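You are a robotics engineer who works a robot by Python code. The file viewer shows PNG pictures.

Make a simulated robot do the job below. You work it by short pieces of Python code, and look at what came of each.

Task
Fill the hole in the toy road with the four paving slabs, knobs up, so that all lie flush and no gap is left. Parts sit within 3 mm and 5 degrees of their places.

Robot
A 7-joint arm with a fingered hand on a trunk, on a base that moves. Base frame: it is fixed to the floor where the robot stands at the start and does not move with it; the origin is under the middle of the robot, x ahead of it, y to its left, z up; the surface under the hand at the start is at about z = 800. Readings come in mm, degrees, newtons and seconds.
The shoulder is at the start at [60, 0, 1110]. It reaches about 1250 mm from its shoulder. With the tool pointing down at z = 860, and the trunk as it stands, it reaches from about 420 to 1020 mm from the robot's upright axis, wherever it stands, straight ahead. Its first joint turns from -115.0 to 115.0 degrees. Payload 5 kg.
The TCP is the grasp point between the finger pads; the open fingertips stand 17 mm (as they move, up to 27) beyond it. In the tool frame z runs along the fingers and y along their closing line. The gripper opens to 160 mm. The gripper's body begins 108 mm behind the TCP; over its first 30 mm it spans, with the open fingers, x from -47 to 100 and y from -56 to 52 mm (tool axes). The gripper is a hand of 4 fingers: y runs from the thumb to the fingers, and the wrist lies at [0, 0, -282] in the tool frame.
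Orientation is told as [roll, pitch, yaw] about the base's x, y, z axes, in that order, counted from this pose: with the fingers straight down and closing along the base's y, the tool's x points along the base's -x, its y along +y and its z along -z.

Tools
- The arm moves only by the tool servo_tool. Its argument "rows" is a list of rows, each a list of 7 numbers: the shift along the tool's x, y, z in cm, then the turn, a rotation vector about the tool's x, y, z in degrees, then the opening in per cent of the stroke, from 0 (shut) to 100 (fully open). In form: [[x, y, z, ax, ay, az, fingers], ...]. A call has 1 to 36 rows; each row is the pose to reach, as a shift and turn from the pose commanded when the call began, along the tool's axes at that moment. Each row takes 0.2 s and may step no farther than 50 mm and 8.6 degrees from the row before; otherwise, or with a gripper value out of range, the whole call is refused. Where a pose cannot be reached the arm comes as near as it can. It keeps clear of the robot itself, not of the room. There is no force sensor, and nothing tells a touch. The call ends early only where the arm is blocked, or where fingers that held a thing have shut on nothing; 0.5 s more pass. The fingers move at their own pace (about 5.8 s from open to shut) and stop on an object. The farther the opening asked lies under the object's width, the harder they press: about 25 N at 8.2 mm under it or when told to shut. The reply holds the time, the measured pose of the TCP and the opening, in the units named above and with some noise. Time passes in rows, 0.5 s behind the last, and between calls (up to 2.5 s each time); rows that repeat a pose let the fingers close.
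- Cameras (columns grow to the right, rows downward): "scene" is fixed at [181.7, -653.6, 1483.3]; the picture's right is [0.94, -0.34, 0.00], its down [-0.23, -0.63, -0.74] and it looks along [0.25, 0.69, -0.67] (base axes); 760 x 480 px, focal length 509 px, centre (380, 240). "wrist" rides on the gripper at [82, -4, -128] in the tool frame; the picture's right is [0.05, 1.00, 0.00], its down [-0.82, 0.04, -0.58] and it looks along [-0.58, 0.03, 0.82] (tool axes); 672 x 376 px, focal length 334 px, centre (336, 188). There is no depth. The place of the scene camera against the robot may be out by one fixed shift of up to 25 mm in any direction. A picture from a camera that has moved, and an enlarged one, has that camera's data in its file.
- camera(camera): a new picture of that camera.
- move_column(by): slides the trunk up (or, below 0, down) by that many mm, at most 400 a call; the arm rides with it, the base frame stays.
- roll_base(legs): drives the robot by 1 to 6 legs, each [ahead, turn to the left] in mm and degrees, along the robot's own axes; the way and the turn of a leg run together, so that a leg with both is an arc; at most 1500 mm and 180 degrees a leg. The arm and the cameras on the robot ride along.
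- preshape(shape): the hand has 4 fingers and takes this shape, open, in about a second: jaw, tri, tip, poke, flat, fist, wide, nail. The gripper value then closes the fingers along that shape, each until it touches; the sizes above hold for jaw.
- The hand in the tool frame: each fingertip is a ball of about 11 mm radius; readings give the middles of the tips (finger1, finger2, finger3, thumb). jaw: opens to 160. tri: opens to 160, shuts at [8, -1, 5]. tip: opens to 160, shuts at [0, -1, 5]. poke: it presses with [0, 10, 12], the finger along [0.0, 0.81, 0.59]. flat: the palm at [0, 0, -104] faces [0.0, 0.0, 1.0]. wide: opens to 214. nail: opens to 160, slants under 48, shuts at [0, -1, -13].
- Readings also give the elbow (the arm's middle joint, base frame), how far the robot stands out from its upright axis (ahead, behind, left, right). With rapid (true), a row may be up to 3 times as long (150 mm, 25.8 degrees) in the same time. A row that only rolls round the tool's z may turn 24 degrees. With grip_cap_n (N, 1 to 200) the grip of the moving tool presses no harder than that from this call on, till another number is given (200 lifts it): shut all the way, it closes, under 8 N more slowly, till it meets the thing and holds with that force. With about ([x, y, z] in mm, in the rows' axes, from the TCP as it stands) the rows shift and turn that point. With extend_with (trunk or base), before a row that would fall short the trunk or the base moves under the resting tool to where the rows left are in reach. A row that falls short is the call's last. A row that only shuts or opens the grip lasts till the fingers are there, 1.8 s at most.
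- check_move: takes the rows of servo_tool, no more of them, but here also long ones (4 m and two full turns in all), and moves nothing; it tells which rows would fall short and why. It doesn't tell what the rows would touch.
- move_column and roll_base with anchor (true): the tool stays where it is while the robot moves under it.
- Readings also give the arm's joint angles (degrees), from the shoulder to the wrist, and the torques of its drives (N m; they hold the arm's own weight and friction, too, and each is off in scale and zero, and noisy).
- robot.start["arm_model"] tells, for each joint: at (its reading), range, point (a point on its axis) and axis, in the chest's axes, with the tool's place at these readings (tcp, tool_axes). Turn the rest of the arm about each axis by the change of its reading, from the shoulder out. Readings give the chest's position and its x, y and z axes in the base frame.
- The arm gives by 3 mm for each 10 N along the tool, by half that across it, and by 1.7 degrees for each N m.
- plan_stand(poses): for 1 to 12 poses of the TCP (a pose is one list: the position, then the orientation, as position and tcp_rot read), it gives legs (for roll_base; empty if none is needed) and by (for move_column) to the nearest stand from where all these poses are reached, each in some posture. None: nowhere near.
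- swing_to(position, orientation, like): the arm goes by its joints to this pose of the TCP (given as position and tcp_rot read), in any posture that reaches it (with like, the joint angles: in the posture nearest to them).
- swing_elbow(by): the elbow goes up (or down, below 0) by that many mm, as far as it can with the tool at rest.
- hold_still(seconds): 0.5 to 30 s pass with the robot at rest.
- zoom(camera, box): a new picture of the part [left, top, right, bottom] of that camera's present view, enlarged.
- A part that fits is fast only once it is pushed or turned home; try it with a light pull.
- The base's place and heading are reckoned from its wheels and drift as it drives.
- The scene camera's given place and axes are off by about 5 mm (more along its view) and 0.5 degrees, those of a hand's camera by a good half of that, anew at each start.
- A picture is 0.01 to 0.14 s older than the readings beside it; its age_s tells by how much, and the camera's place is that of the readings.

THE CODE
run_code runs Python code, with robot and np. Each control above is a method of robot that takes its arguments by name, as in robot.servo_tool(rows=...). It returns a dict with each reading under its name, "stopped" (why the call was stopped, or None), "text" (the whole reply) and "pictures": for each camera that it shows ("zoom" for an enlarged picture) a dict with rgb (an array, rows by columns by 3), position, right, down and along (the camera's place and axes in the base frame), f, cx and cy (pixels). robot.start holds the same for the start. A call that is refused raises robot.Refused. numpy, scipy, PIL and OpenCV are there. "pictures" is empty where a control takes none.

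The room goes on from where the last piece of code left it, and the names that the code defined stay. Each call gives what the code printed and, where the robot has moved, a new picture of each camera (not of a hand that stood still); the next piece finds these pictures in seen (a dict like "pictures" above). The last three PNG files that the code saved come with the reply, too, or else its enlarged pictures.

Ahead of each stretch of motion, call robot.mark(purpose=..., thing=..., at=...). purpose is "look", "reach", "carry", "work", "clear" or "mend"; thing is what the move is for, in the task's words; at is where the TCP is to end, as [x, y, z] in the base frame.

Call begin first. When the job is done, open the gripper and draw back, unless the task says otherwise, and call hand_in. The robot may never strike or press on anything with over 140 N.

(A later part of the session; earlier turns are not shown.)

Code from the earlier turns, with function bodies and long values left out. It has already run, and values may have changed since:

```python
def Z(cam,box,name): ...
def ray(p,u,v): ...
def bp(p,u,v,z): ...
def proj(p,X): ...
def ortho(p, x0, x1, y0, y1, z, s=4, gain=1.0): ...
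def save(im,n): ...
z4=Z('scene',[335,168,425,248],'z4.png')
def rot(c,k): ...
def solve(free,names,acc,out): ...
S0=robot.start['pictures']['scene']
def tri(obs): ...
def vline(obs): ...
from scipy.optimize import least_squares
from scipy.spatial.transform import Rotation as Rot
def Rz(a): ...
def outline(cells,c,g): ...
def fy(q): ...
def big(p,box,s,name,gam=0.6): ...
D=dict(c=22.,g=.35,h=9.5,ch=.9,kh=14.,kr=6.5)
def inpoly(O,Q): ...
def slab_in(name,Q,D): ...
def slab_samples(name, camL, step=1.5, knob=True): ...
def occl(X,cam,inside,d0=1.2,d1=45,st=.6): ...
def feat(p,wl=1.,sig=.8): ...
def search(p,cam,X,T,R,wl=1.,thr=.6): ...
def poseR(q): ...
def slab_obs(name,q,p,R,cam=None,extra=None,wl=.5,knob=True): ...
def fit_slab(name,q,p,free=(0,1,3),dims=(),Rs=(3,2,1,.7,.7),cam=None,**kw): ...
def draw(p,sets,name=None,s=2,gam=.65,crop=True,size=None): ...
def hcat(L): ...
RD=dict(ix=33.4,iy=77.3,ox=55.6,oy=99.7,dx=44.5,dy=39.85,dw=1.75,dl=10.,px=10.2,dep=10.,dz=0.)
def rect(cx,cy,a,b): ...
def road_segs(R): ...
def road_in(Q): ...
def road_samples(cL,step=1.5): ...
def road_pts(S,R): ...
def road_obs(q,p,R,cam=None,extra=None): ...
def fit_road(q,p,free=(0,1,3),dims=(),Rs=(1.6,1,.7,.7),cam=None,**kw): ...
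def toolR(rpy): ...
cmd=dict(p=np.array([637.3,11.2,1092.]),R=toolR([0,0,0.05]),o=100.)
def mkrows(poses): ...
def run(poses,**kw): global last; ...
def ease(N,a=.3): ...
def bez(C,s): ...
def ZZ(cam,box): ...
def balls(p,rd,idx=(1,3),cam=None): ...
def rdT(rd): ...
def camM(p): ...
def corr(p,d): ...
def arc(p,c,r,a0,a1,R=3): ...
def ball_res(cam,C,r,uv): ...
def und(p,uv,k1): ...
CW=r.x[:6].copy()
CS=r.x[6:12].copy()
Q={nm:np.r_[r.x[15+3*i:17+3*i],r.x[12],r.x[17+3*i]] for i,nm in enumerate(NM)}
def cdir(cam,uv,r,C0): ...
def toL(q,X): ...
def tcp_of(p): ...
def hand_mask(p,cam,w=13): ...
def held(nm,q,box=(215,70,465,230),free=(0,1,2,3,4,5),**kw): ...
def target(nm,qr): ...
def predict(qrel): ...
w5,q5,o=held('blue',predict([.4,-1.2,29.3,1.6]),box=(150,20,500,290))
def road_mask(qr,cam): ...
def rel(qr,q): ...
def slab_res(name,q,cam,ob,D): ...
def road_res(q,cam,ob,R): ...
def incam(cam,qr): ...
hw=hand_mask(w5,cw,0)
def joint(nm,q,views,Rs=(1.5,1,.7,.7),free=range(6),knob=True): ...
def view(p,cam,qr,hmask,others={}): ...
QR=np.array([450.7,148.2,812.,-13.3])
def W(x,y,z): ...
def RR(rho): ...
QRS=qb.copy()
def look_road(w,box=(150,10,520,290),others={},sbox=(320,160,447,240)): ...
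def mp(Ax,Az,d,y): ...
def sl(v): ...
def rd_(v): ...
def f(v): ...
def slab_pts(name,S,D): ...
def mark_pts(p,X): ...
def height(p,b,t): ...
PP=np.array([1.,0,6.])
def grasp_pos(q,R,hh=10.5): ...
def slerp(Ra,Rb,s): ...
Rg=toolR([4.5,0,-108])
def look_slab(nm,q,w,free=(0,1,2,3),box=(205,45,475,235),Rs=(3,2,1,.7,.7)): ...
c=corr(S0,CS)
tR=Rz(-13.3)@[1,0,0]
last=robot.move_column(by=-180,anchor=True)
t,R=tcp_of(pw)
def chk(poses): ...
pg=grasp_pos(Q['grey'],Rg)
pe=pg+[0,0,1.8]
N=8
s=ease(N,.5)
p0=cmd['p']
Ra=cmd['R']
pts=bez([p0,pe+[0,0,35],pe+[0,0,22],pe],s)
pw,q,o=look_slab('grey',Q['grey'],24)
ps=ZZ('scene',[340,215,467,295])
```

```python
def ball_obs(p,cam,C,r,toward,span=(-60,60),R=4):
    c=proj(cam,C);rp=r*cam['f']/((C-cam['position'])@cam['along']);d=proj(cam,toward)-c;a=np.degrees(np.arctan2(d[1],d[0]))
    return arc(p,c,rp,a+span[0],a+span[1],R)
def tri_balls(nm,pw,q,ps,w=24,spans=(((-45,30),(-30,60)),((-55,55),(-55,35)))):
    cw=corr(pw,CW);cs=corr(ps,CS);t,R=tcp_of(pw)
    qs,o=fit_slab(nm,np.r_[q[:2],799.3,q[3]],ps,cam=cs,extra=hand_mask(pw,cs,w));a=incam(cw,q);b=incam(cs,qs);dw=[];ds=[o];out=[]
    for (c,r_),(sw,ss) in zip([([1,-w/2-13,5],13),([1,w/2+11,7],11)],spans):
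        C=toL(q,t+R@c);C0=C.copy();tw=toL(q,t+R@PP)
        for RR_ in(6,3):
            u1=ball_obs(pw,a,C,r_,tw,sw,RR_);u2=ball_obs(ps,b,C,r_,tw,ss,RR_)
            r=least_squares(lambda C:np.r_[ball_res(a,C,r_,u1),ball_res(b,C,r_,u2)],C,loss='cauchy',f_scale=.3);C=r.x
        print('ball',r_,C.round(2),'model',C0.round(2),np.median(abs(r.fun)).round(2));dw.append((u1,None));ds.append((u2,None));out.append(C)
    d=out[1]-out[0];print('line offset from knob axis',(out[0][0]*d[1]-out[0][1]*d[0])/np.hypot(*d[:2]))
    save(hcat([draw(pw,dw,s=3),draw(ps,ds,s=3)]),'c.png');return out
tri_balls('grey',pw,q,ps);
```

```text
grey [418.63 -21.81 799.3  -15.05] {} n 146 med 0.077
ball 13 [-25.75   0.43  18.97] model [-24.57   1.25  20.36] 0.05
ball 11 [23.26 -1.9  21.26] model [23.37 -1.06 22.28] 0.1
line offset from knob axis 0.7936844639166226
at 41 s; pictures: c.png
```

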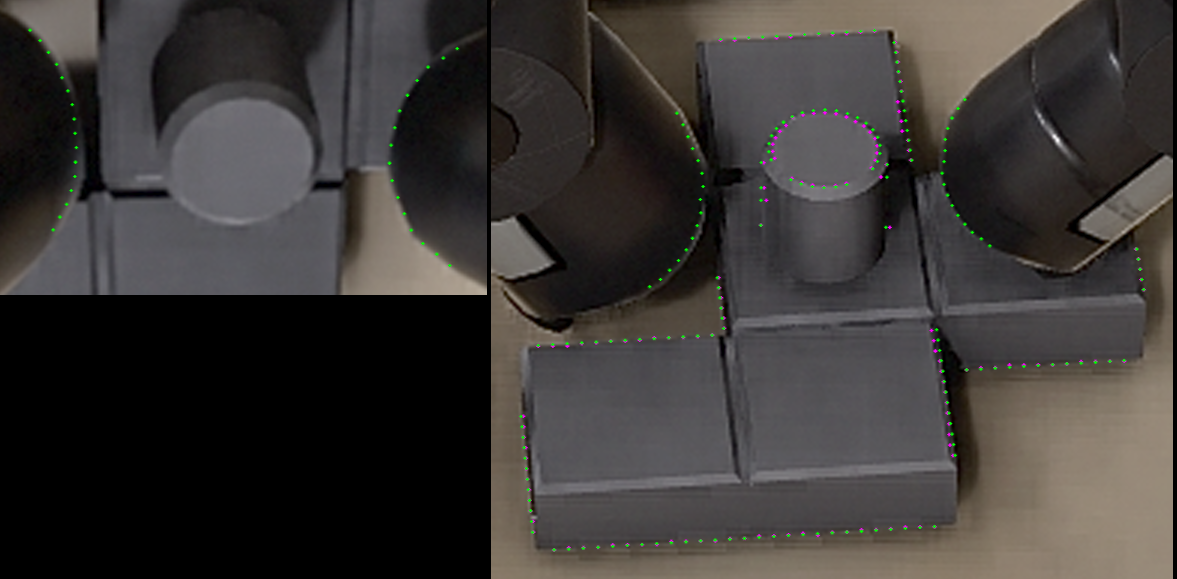

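```python
pg=cmd['p']+Rz(q[3])@[0.3,.7,-.9]
run([(pg,Rg,12),(pg,Rg,0)],grip_cap_n=3)
pw,q,o=look_slab('grey',q,12,free=range(6),Rs=(2,1,.7,.7));draw(pw,[o],'a.png',crop=False)
ps=ZZ('scene',[340,215,467,295]);draw(ps,[],'b.png',crop=False);tri_balls('grey',pw,q,ps,12);
```

```text
cmd [418.62 -20.49 825.18] [   4.5    0.  -108. ]
{'stopped': None, 'clock': 42.3, 'position': [417.5, -22.0, 826.1], 'tcp_rot': [4.7, -0.1, -108.0], 'grip_width': 15.9, 'fingertips': [[29.9, 112.9, -5.1], [0.4, 16.7, 4.8], [-30.2, 111.0, -3.6], [0.4, -20.1, 3.5]], 'joint angles': [-14.5, -4.6, -16.5, 144.1, -4.5, 35.9, 19.3], 'joint torques': [-1.55, -11.44, 2.69, -10.83, -0.14, -0.35, 0.28], 'elbow': [62.4, -11.0, 1430.9]}
grey [418.24 -21.55 798.47 -15.35  -0.11   0.31] {} n 65 med 0.073
 tcp [417.18 -22.25 825.08] tcp-cmd [-1.44 -1.76 -0.09] pinch point - knob foot [-0.33  0.07 11.63]
grey [417.23 -21.35 799.3  -14.85] {} n 121 med 0.077
ball 13 [-19.12   2.4   17.41] model [-19.39   0.8   19.98] 0.2
ball 11 [16.05 -1.25 21.46] model [16.61 -0.82 21.11] 0.34
line offset from knob axis -0.41333564209202706
at 42 s; pictures: scene, wrist, a.png, b.png, c.png
```

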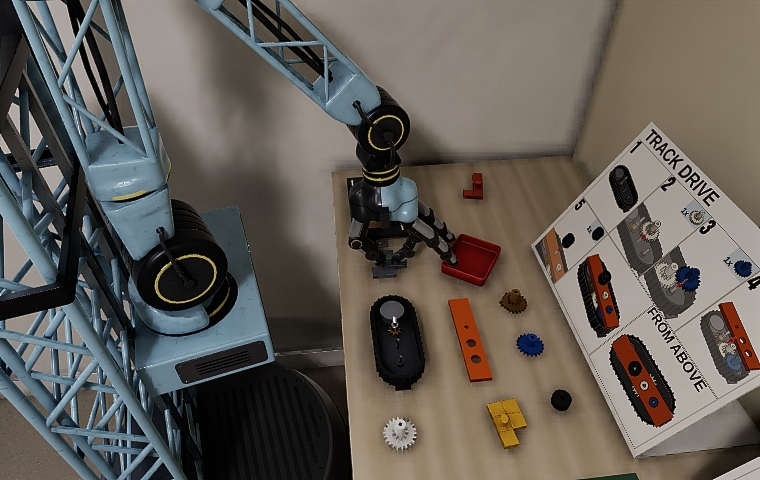

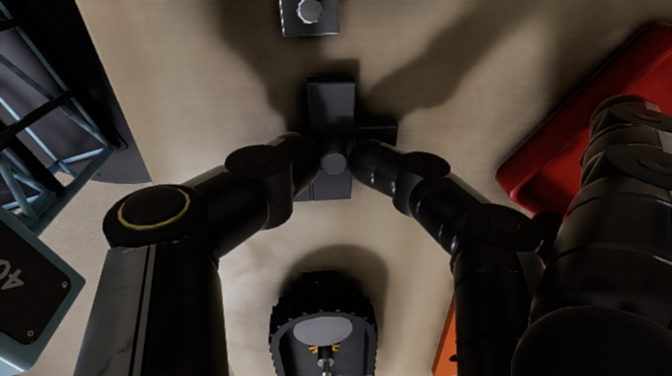

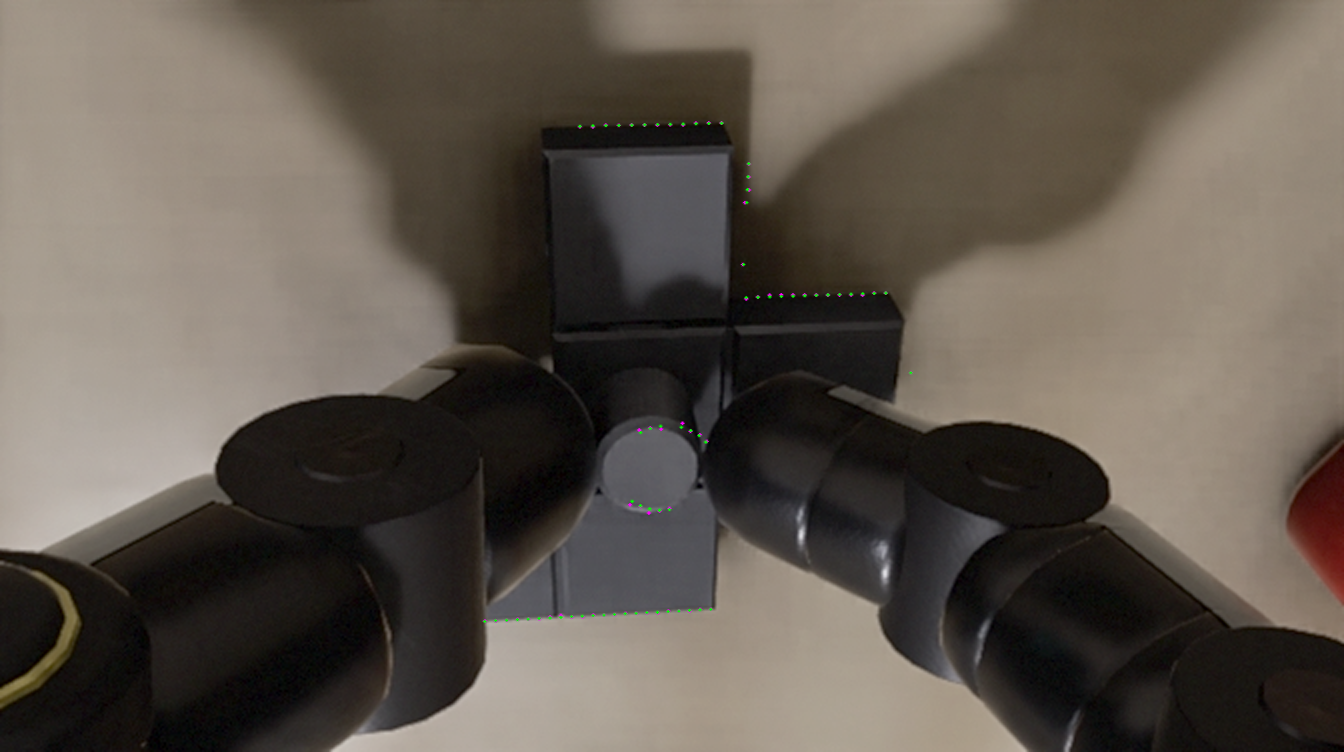

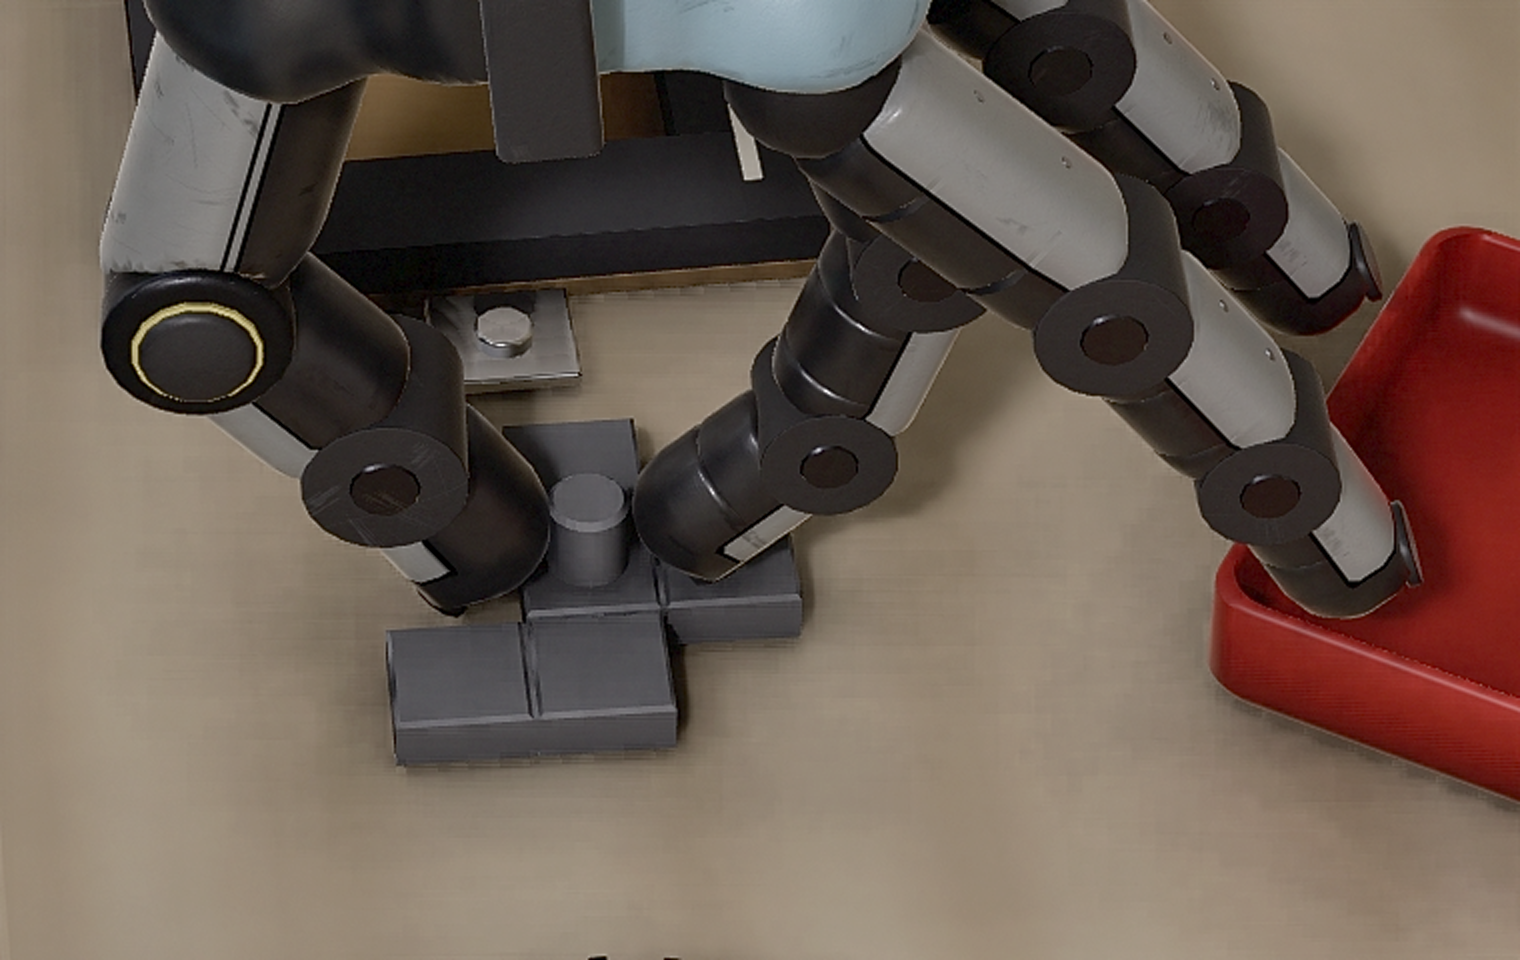

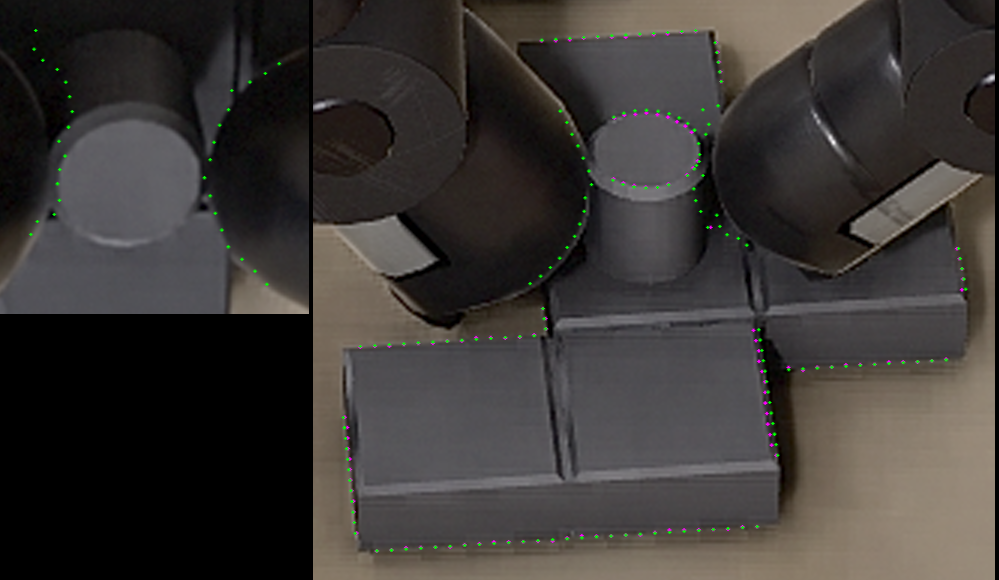

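```python
robot.mark(purpose='carry',thing='grey paving slab',at=W(0,-22,18).round().tolist())
run([(pg+[0,0,dz],Rg,0) for dz in(.3,.8,2.5,6,9)])
qg0=q.copy();t0=tcp_of(pw)[0]
def rel_tool(p,q):
    t,R=tcp_of(p);return (q[:3]-t)@R,R.T@poseR(q)
def toq(t,M):
    z=M[:,2];ax=np.cross([0,0,1],z);rv=np.degrees(np.arcsin(np.linalg.norm(ax)))*ax/(np.linalg.norm(ax)+1e-12);Y=Rot.from_rotvec(rv,degrees=True).as_matrix().T@M
    return np.r_[t,np.degrees(np.arctan2(Y[1,0],Y[0,0])),rv[:2]]
def from_tool(p,H):
    t,R=tcp_of(p);return toq(t+R@H[0],R@H[1])
H=rel_tool(pw,np.r_[q[:3]+Rz(q[3])@[-2,0,0],q[3],0,0])
pw=ZZ('wrist',(245,60,435,215));c=corr(pw,CW)
q,o=fit_slab('grey',from_tool(pw,H),pw,free=range(6),cam=c,extra=hand_mask(pw,c,12),Rs=(1.2,1,.6,.6),wl=1.5);print(H[0],rel_tool(pw,q)[0])
draw(pw,[o],'a.png',crop=False,gam=.5)
ps=ZZ('scene',[340,215,467,295]);draw(ps,[],'b.png',crop=False);
```

```text
cmd [418.62 -20.49 834.18] [   4.5    0.  -108. ]
{'stopped': None, 'clock': 43.8, 'position': [417.8, -22.6, 833.9], 'tcp_rot': [4.5, -0.2, -107.9], 'grip_width': 13.6, 'fingertips': [[29.9, 112.9, -5.1], [0.2, 13.9, 5.6], [-30.2, 111.0, -3.6], [-0.2, -18.5, 4.8]], 'joint angles': [-14.5, -5.4, -16.3, 143.5, -4.7, 37.3, 19.7], 'joint torques': [-1.48, -11.61, 2.81, -11.41, -0.12, -0.34, 0.24], 'elbow': [61.2, -11.1, 1431.6]}
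grey [418.92 -19.45 806.23 -14.48   2.54  -1.07] {} n 107 med 0.056
[ 0.93692244 -3.38769271 26.42200566] [ 2.09176948 -2.36788393 27.0040798 ]
at 44 s; pictures: scene, wrist, a.png, b.png
```

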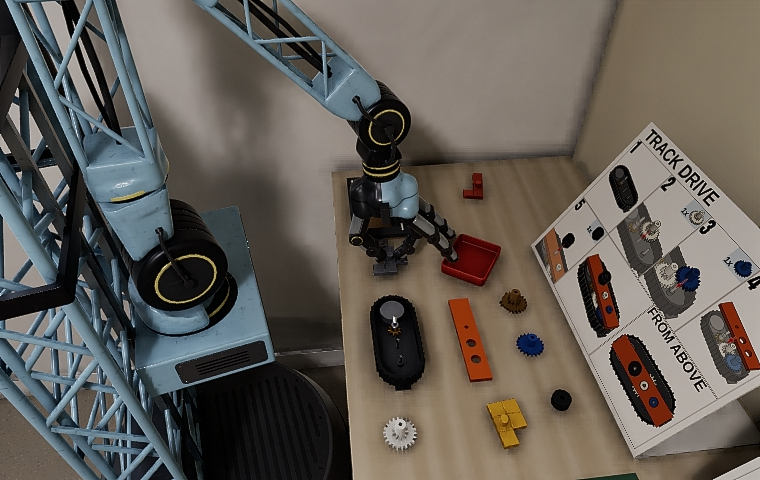

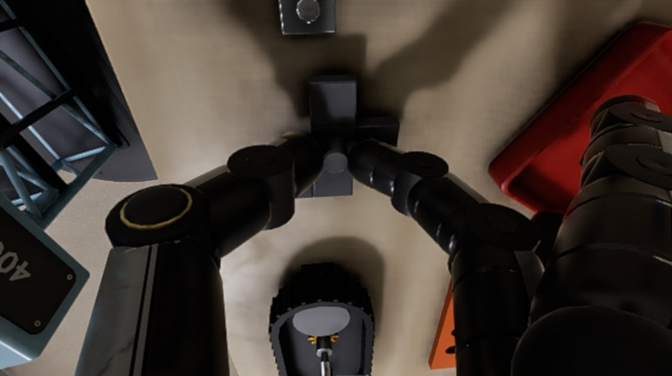

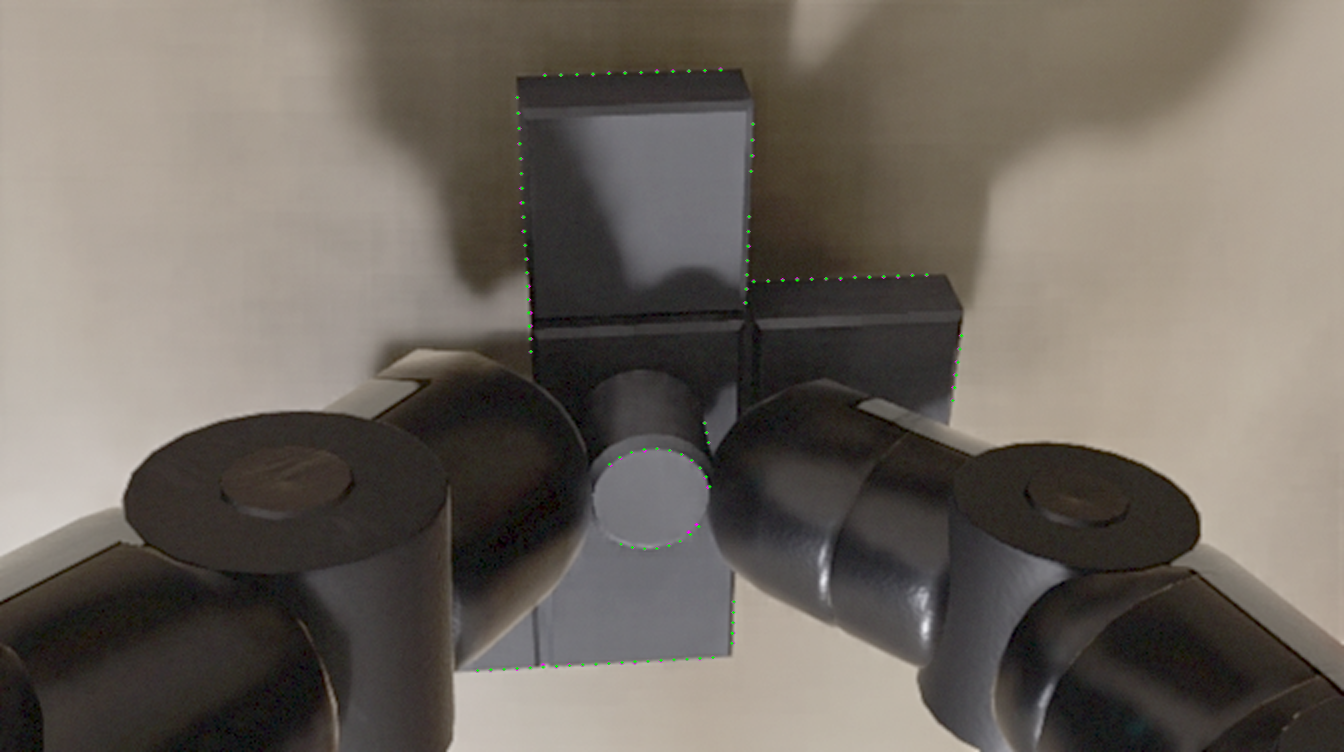

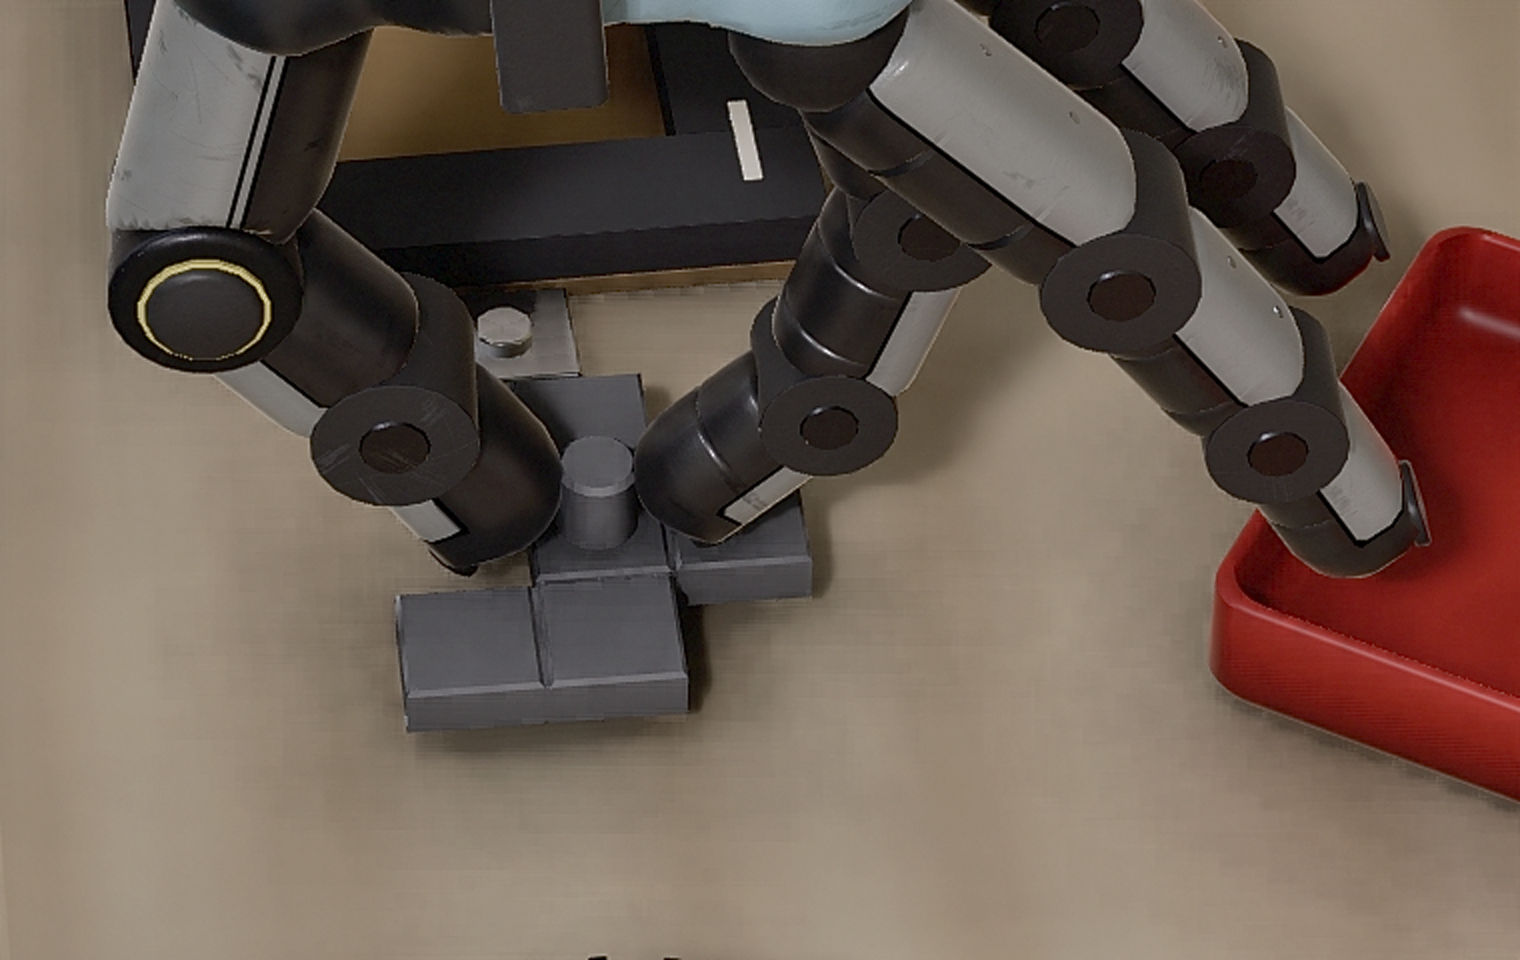

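```python
H=rel_tool(pw,q);Hs=[(last['clock'],H)]
def tool_for(qroad,H):
    M=Rz(QR[3])@poseR(np.r_[qroad,0,0][:6]);R=M@H[1].T;return W(*qroad[:3])-R@H[0],R
pe,Re=tool_for([0,-22,9,90],H)
N=14;s=ease(N,.2);p0=cmd['p'];Ra=cmd['R'];pts=bez([p0,p0+[0,0,35],pe+[0,0,18],pe],ease(N,.4))
poses=[(pts[i],slerp(Ra,Re,s[i]),0) for i in range(N)];chk(poses);run(poses)
PL={'blue':np.array([22.3,43.5,-9,-90.2])}
V,o,qa=look_road(12,box=(120,10,600,280),others={**PL,'grey':np.array([0,-22,9,90])})
pw=ZZ('wrist',(245,60,435,215));draw(pw,[],'a.png',crop=False,gam=.5);draw(V[0][0],[o],'c.png',crop=False,gam=.5);draw(V[1][0],[],'b.png',crop=False,gam=.5);
```

```text
every row is in reach
fingertips at the last pose, as now bent (base frame): [[448.0, 241.0, 861.0], [450.0, 140.0, 845.0], [505.0, 222.0, 863.0], [440.0, 107.0, 843.0]]
cmd [446.46 126.86 848.18] [  4.38  -2.8  -16.68]
{'stopped': None, 'clock': 47.0, 'position': [443.9, 125.0, 848.5], 'tcp_rot': [4.3, -2.7, -16.6], 'grip_width': 13.5, 'fingertips': [[29.9, 112.9, -5.1], [0.2, 13.9, 5.6], [-30.2, 111.0, -3.6], [-0.2, -18.5, 4.8]], 'joint angles': [-29.3, -1.6, -12.7, 137.3, 2.8, 39.6, -59.1], 'joint torques': [-1.21, -14.8, 2.43, -11.35, 0.11, -0.36, 0.33], 'elbow': [88.0, 7.2, 1429.3]}
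road [448.4  148.3  812.51 -13.28   0.     0.  ] {} n 369 med 0.21
road [448.58 148.36 812.19 -13.17   0.31  -0.45] {} n 370 med 0.123
tcp in road: seen [  0.18 -23.1   37.11] read [ -2.11 -23.7   37.14] cmd [  0.78 -21.75  36.18]
at 47 s; pictures: scene, wrist, a.png, c.png, b.png
```

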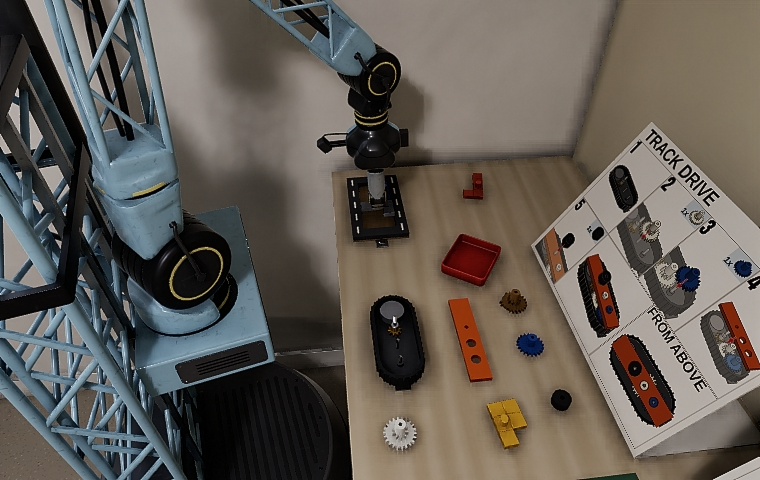

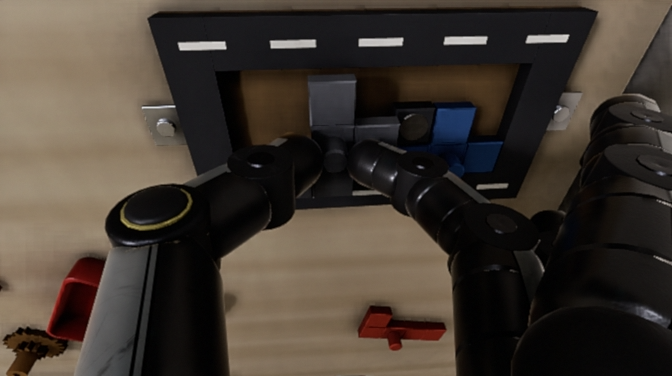

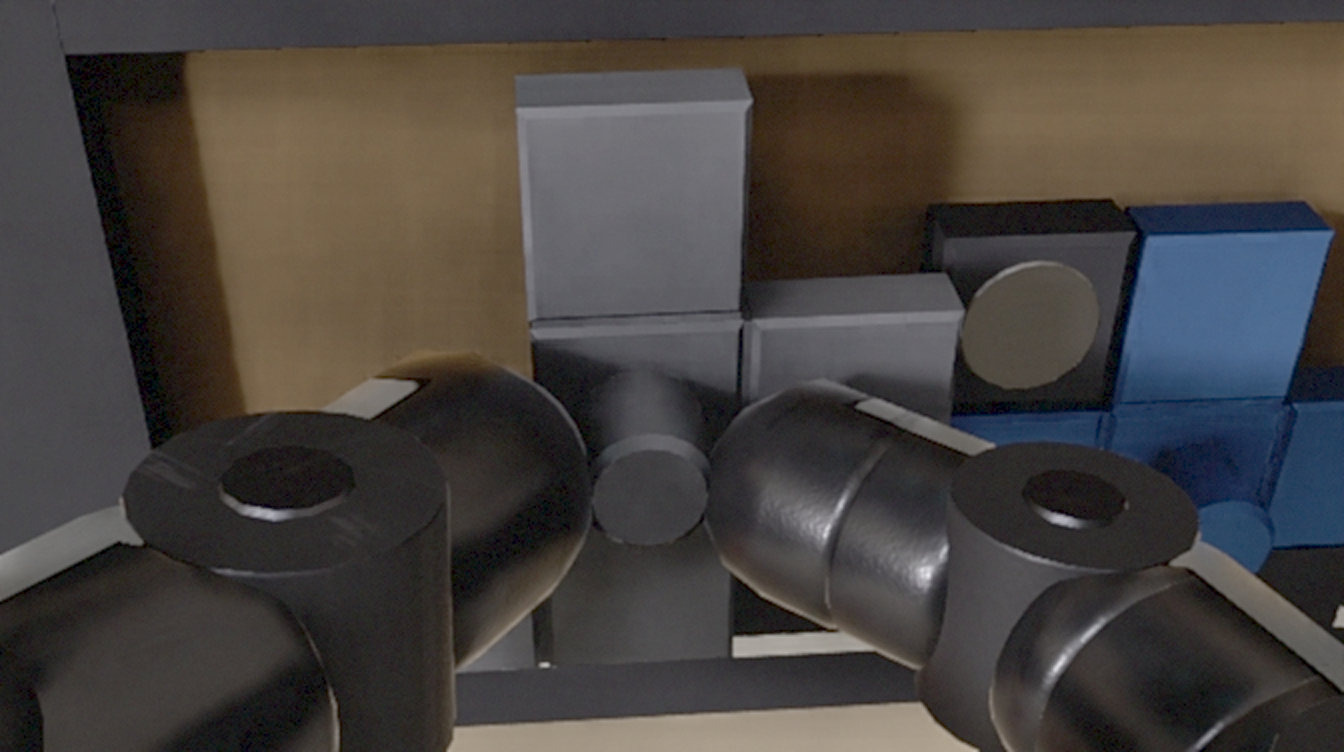

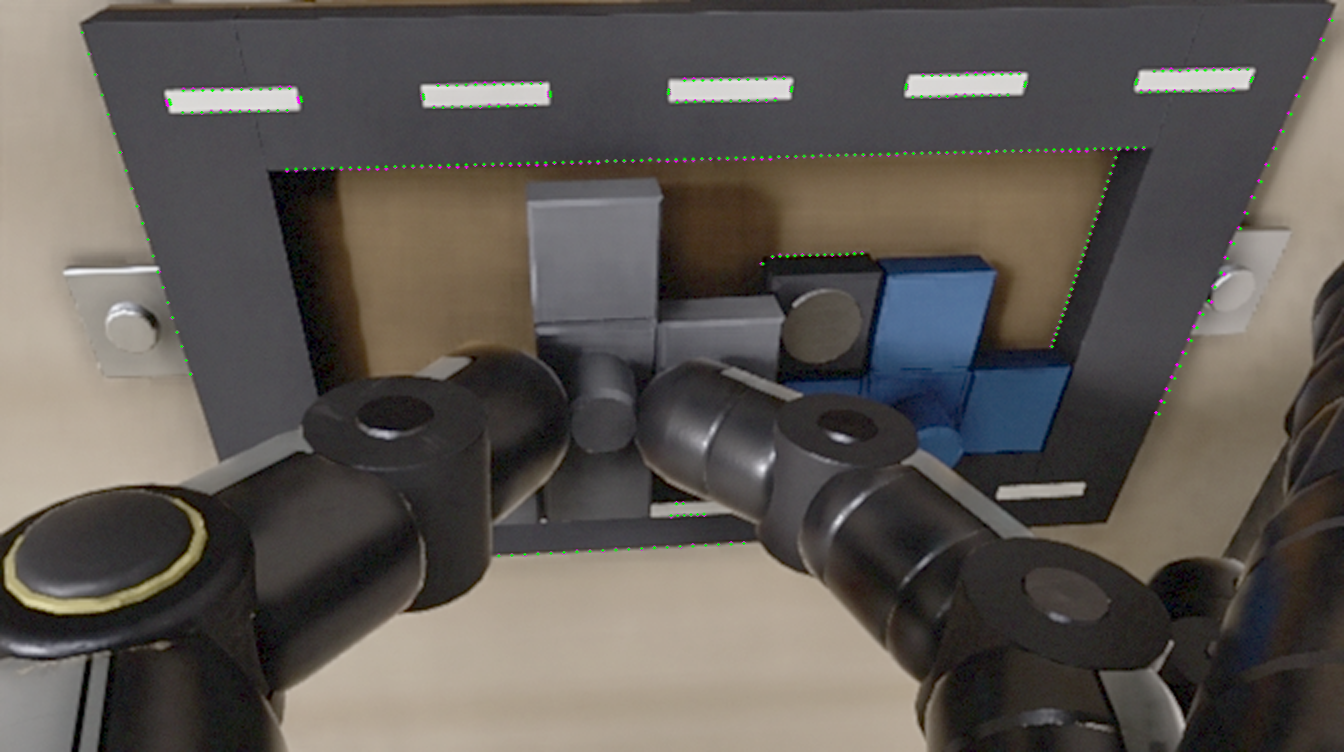

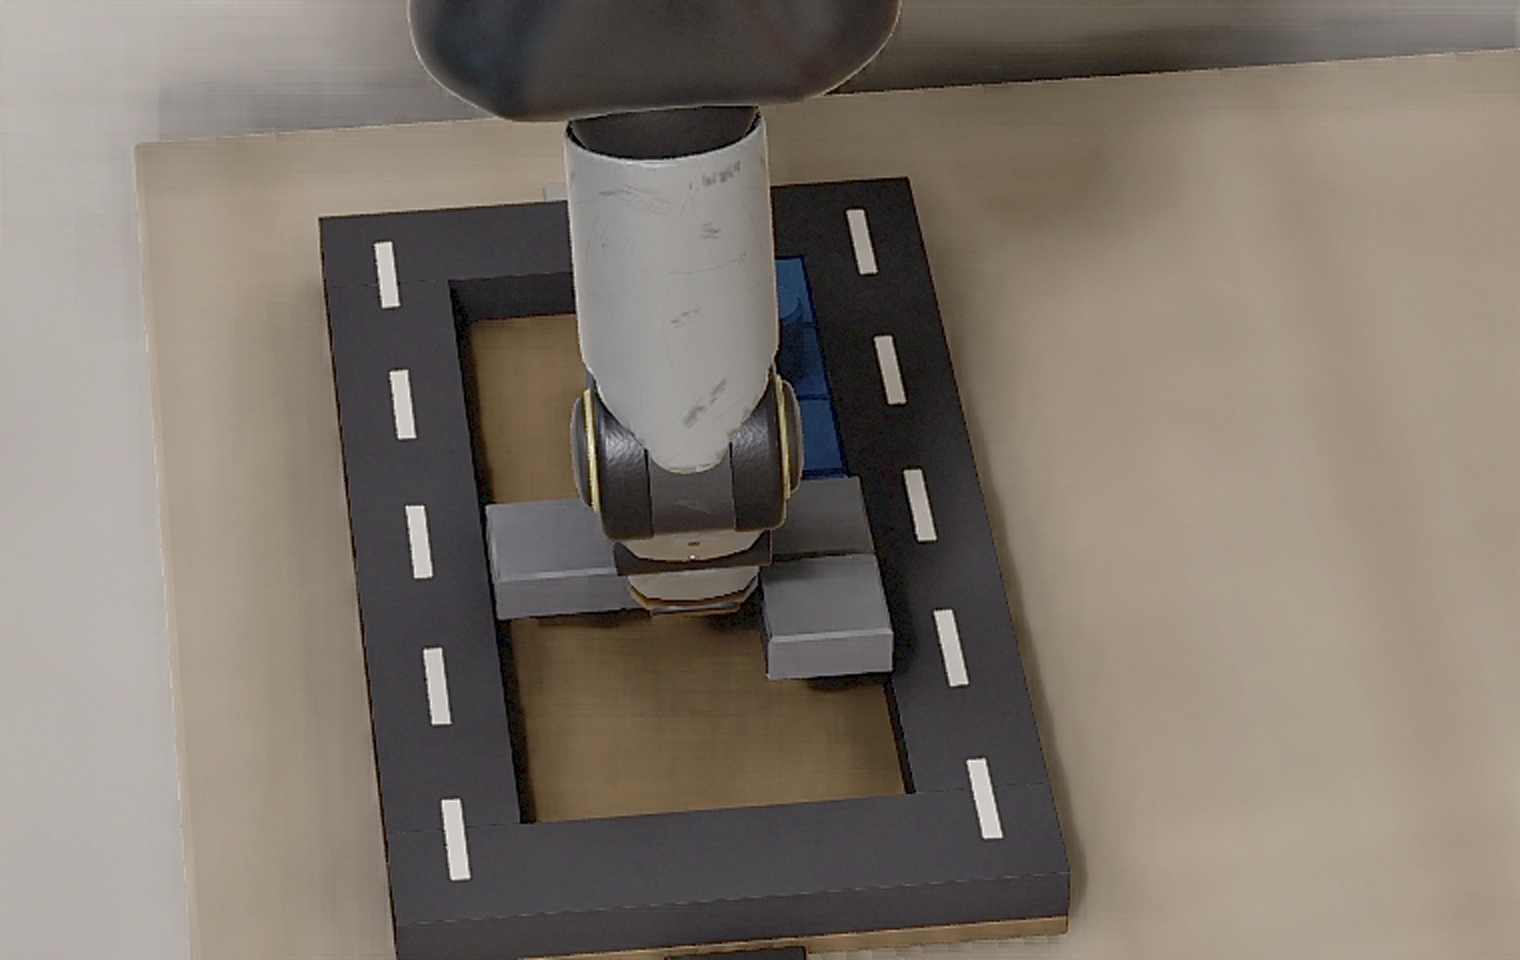

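```python
pc=V[0][0];cc=corr(pc,CW);hc=hand_mask(pc,cc,12)
def exc(X):
    m=hc(X);XL=toL(qa,X);cL=toL(qa,cc['position'])
    for k,q in {**PL,'grey':np.array([0,-23,10,90])}.items(): m|=occl(toL(q,XL),toL(q,cL),lambda Y:slab_in(k,Y,{**D,'g':-1.8,'h':11.5}),.1,70)
    return m
VR=[(w5,corr(w5,CW),hw,np.array([450.67,148.13,811.48,-13.29,-.13,-.28])),(z4,corr(z4,CS),None,QRS.copy()),(pc,cc,exc,qa.copy())]
dm=('ix','iy','ox','oy','dx','dy','dw','dl','px','dep','dz');qs_=[v[3] for v in VR]
for it in range(3):
    obs=[road_obs(q_,p,.8,c,ex) for (p,c,ex,_),q_ in zip(VR,qs_)]
    def f(v):
        R_={**RD,**dict(zip(dm,v[18:]))}
        return np.concatenate([road_res(v[6*i:6*i+6],VR[i][1],obs[i],R_) for i in range(3)]+[v[6*i+4:6*i+6]*.3 for i in range(3)]+[np.full(200,R_['iy']-R_['ix']-44)])
    r=least_squares(f,np.r_[np.concatenate(qs_),[RD[k] for k in dm]],loss='cauchy',f_scale=.2)
    qs_=[r.x[6*i:6*i+6] for i in range(3)];RD.update(zip(dm,r.x[18:]))
print(np.round(qs_,2),{k:round(float(v),2) for k,v in RD.items()},np.median(abs(r.fun)))
QRS=qs_[1].copy();qa=qs_[2].copy();ps=V[1][0];cs=corr(ps,CS)
V=[view(pw,corr(pw,CW),qa,hc),view(ps,cs,QRS,hand_mask(pw,cs,12))]
qj,os_=joint('grey',[-.6,-23.3,10,90,0,0],V,Rs=(1.2,1,.7,.6))
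joint('grey',qj,V[:1],Rs=(1,.7,.6));joint('grey',qj,V[1:],Rs=(1,.7,.6),free=(0,1,3))
save(hcat([draw(pw,[os_[0]]),draw(ps,[os_[1]],s=3)]),'a.png')
```

```text
[[450.73 148.26 812.1  -13.28  -0.16  -0.24]
 [450.76 147.43 812.16 -13.33  -0.01  -0.16]
 [448.2  148.21 813.14 -13.23   0.16  -0.08]] {'ix': 33.13, 'iy': 77.13, 'ox': 55.91, 'oy': 99.79, 'dx': 44.43, 'dy': 39.94, 'dw': 1.71, 'dl': 10.23, 'px': 10.55, 'dep': 9.79, 'dz': 0.23} 0.06848487685756517
grey joint [ -0.83 -24.     9.34  90.26  -0.31   0.09] [101, 39] 0.219
grey joint [ -0.53 -23.76   8.78  90.47   0.18  -0.31] [102] 0.476
grey joint [ -0.78 -23.61   9.34  90.16  -0.31   0.09] [37] 0.015
at 47 s; pictures: a.png
```

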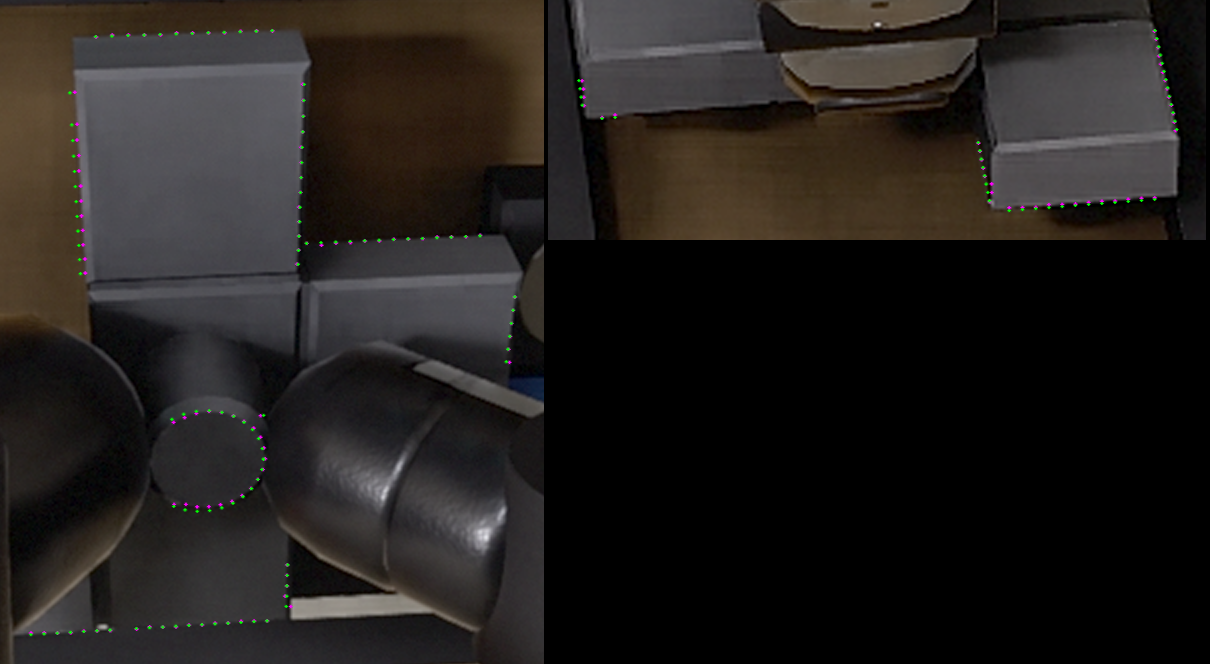

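```python
def corr(p,d):
    M=camM(p);M2=M@Rot.from_rotvec(d[3:6],degrees=True).as_matrix()
    return dict(position=p['position']+M@d[:3],right=M2[:,0],down=M2[:,1],along=M2[:,2],f=p['f'],cx=p['cx'],cy=p['cy'],dist=1050 if p['position'][2]>1400 else (p['position'][2]-812)/.8)
def incam(cam,qr):
    R=poseR(qr);return {**cam,'position':toL(qr,cam['position']),'right':cam['right']@R,'down':cam['down']@R,'along':cam['along']@R}
def slab_res(name,q,cam,ob,D):
    S,uv,nn=ob;X,_=slab_pts(name,S,D)
    return ((proj(cam,X@poseR(q).T+q[:3])-uv)*nn).sum(1)*cam['dist']/cam['f']
def road_res(q,cam,ob,R):
    S,uv,nn=ob
    return ((proj(cam,road_pts(S,R)[0]@poseR(q).T+q[:3])-uv)*nn).sum(1)*cam['dist']/cam['f']
def hand_mask(p,cam,w=13):
    t,R=tcp_of(p);h=w/2
    caps=[([1,h+10,7],[1,h+33,-15],12.5),([-8,h+33,-15],[10,h+33,-15],12),([1,h+33,-15],[1,h+52,-44],13),([-9,h+52,-44],[11,h+52,-44],13),([1,h+52,-44],[1,40,-100],14),
          ([1,-h-13,5],[1,-h-26,-20],14.5),([-9,-h-26,-20],[11,-h-26,-20],14),([1,-h-26,-20],[1,-h-50,-46],15),([-10,-h-50,-46],[12,-h-50,-46],15),([1,-h-50,-46],[1,-35,-100],16),([30,112,-5],[30,40,-100],18),([-30,112,-5],[-30,40,-100],18)]
    def inside(Xw):
        X=(Xw-t)@R;m=np.zeros(X.shape[:-1],bool)
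        for a,b,r in caps:
            a=np.array(a,float);d=np.array(b)-a;s=np.clip((X-a)@d/(d@d),0,1);m|=np.linalg.norm(X-a-s[...,None]*d,axis=-1)<r
        return m
    return lambda Xw: occl(Xw,cam['position'],inside,2,260,3)
hc=hand_mask(pc,corr(pc,CW),12);cs=corr(ps,CS)
V=[view(pw,corr(pw,CW),qa,hc),view(ps,cs,QRS,hand_mask(pw,cs,12))]
qj,os_=joint('grey',[-.6,-23.3,10,90,0,0],V,Rs=(1.2,1,.7,.6))
joint('grey',qj,V[:1],Rs=(1,.7,.6));joint('grey',qj,V[1:],Rs=(1,.7,.6),free=(0,1,3))
save(hcat([draw(pw,[os_[0]]),draw(ps,[os_[1]],s=3)]),'a.png')
PL['blue'],_=joint('blue',PL['blue'],[view(pc,corr(pc,CW),qa,hc,{'grey':qj})],free=(0,1,3),Rs=(1,.7),knob=False)
a=10.58;print(proj(V[1][1],np.array([(-a,22+a,0),(a-.7,22+a-.7,9),(-22-a,-22-a,0),(-22-a,-22+a,0),(a-.7,-22-a+.7,9)])@poseR(qj).T+qj[:3])*2)
print(proj(V[1][1],np.c_[rect(0,0,RD['ix'],RD['iy']),np.zeros(4)])*2)
```

```text
grey joint [ -0.82 -23.64   9.3   90.14  -0.37   0.01] [105, 82] 0.087
grey joint [ -0.3  -23.66   8.35  90.12  -0.26  -0.76] [96] 0.111
grey joint [ -0.86 -23.64   9.3   90.21  -0.37   0.01] [82] 0.085
blue joint [  159.59 37105.1     -9.     -87.99     0.       0.  ] [0] nan
[[496.72819518 619.25292549]
 [488.90558409 504.18194484]
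 [892.14077607 671.18302017]
 [767.85056649 680.77391145]
 [855.80295914 476.83563435]]
[[521.58326242 824.2901847 ]
 [915.53600918 793.83370367]
 [803.64689386 255.40309549]
 [448.72803829 280.31294926]]
at 47 s; pictures: a.png
```

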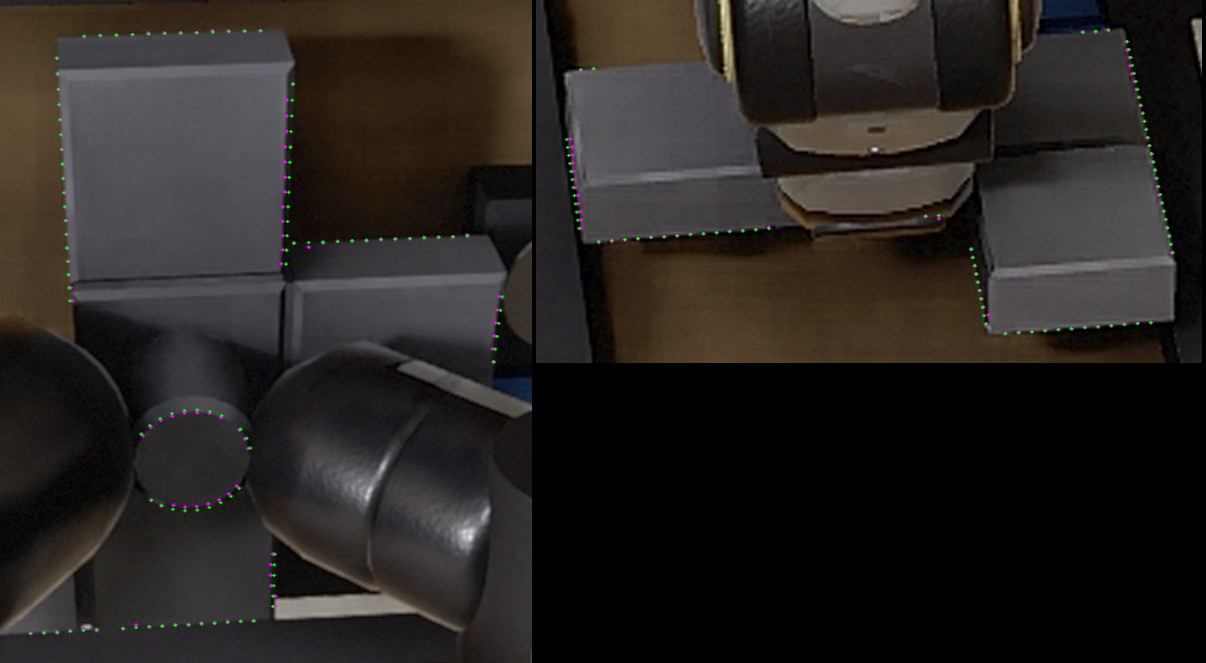

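```python
PL['blue']=np.array([22.3,43.4,-9,-90.2,0,0])
def correction(qnow,qwant):
    # commanded tool pose that takes the held slab from qnow to qwant (road frame)
    qnow=np.r_[qnow,0,0][:6];qwant=np.r_[qwant,0,0][:6];A=Rz(QR[3]);dR=A@poseR(qwant)@poseR(qnow).T@A.T
    return W(*qwant[:3])+dR@(cmd['p']-W(*qnow[:3])),dR@cmd['R']
def lower(qnow,qwant,N=5,o=0):
    pe,Re=correction(qnow,qwant);p0=cmd['p'];Ra=cmd['R'];out=[]
    for s in ease(N,.5):
        u=min(1,s*1.8+.15);out.append((p0+(pe-p0)*[u,u,s],slerp(Ra,Re,u),o))
    return out
def measure(nm,q0,box=(120,10,600,280),box2=(245,60,435,215),Rs=(1.8,1.2,1,.7,.6),w=12):
    V,o,qa=look_road(w,box=box,others={**PL,nm:np.r_[q0,0,0][:6]});pw=ZZ('wrist',box2);c=corr(pw,CW)
    VV=[view(pw,c,qa,hand_mask(pw,c,w),{k:v for k,v in PL.items() if k!=nm}),view(V[1][0],corr(V[1][0],CS),QRS,hand_mask(pw,corr(V[1][0],CS),w),{k:v for k,v in PL.items() if k!=nm})]
    qj,os_=joint(nm,q0,VV,Rs=Rs)
    draw(pw,[os_[0]],'a.png',crop=False,gam=.55);save(draw(V[1][0],[os_[1]],s=3,crop=False,gam=.55)[250:1400,450:1650],'b.png')
    return qj,VV
run(lower(qj,[0,-22.7,1.5,90]))
qj,VV=measure('grey',[0,-22.7,1.5,90])
```

```text
cmd [447.43 127.41 840.39] [  4.75  -2.79 -16.84]
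{'stopped': None, 'clock': 48.4, 'position': [445.5, 126.5, 840.5], 'tcp_rot': [4.7, -2.7, -16.6], 'grip_width': 13.5, 'fingertips': [[29.9, 112.9, -5.1], [0.2, 13.9, 5.6], [-30.2, 111.0, -3.6], [-0.2, -18.5, 4.8]], 'joint angles': [-29.1, -0.8, -12.9, 137.8, 3.9, 38.1, -60.2], 'joint torques': [-1.52, -14.93, 2.59, -11.61, 0.0, -0.25, 0.28], 'elbow': [93.6, 11.2, 1428.5]}
road [449.32 148.55 813.19 -13.38   0.     0.  ] {} n 400 med 0.067
road [449.36 148.41 813.1  -13.33   0.12  -0.28] {} n 398 med 0.1
tcp in road: seen [  1.49 -21.98  28.03] read [  0.   -22.17  29.07] cmd [  1.6  -20.98  28.39]
grey joint [  0.31 -22.4    1.3   89.98   0.13   0.02] [106, 84] 0.096
at 48 s; pictures: scene, wrist, a.png, b.png
```

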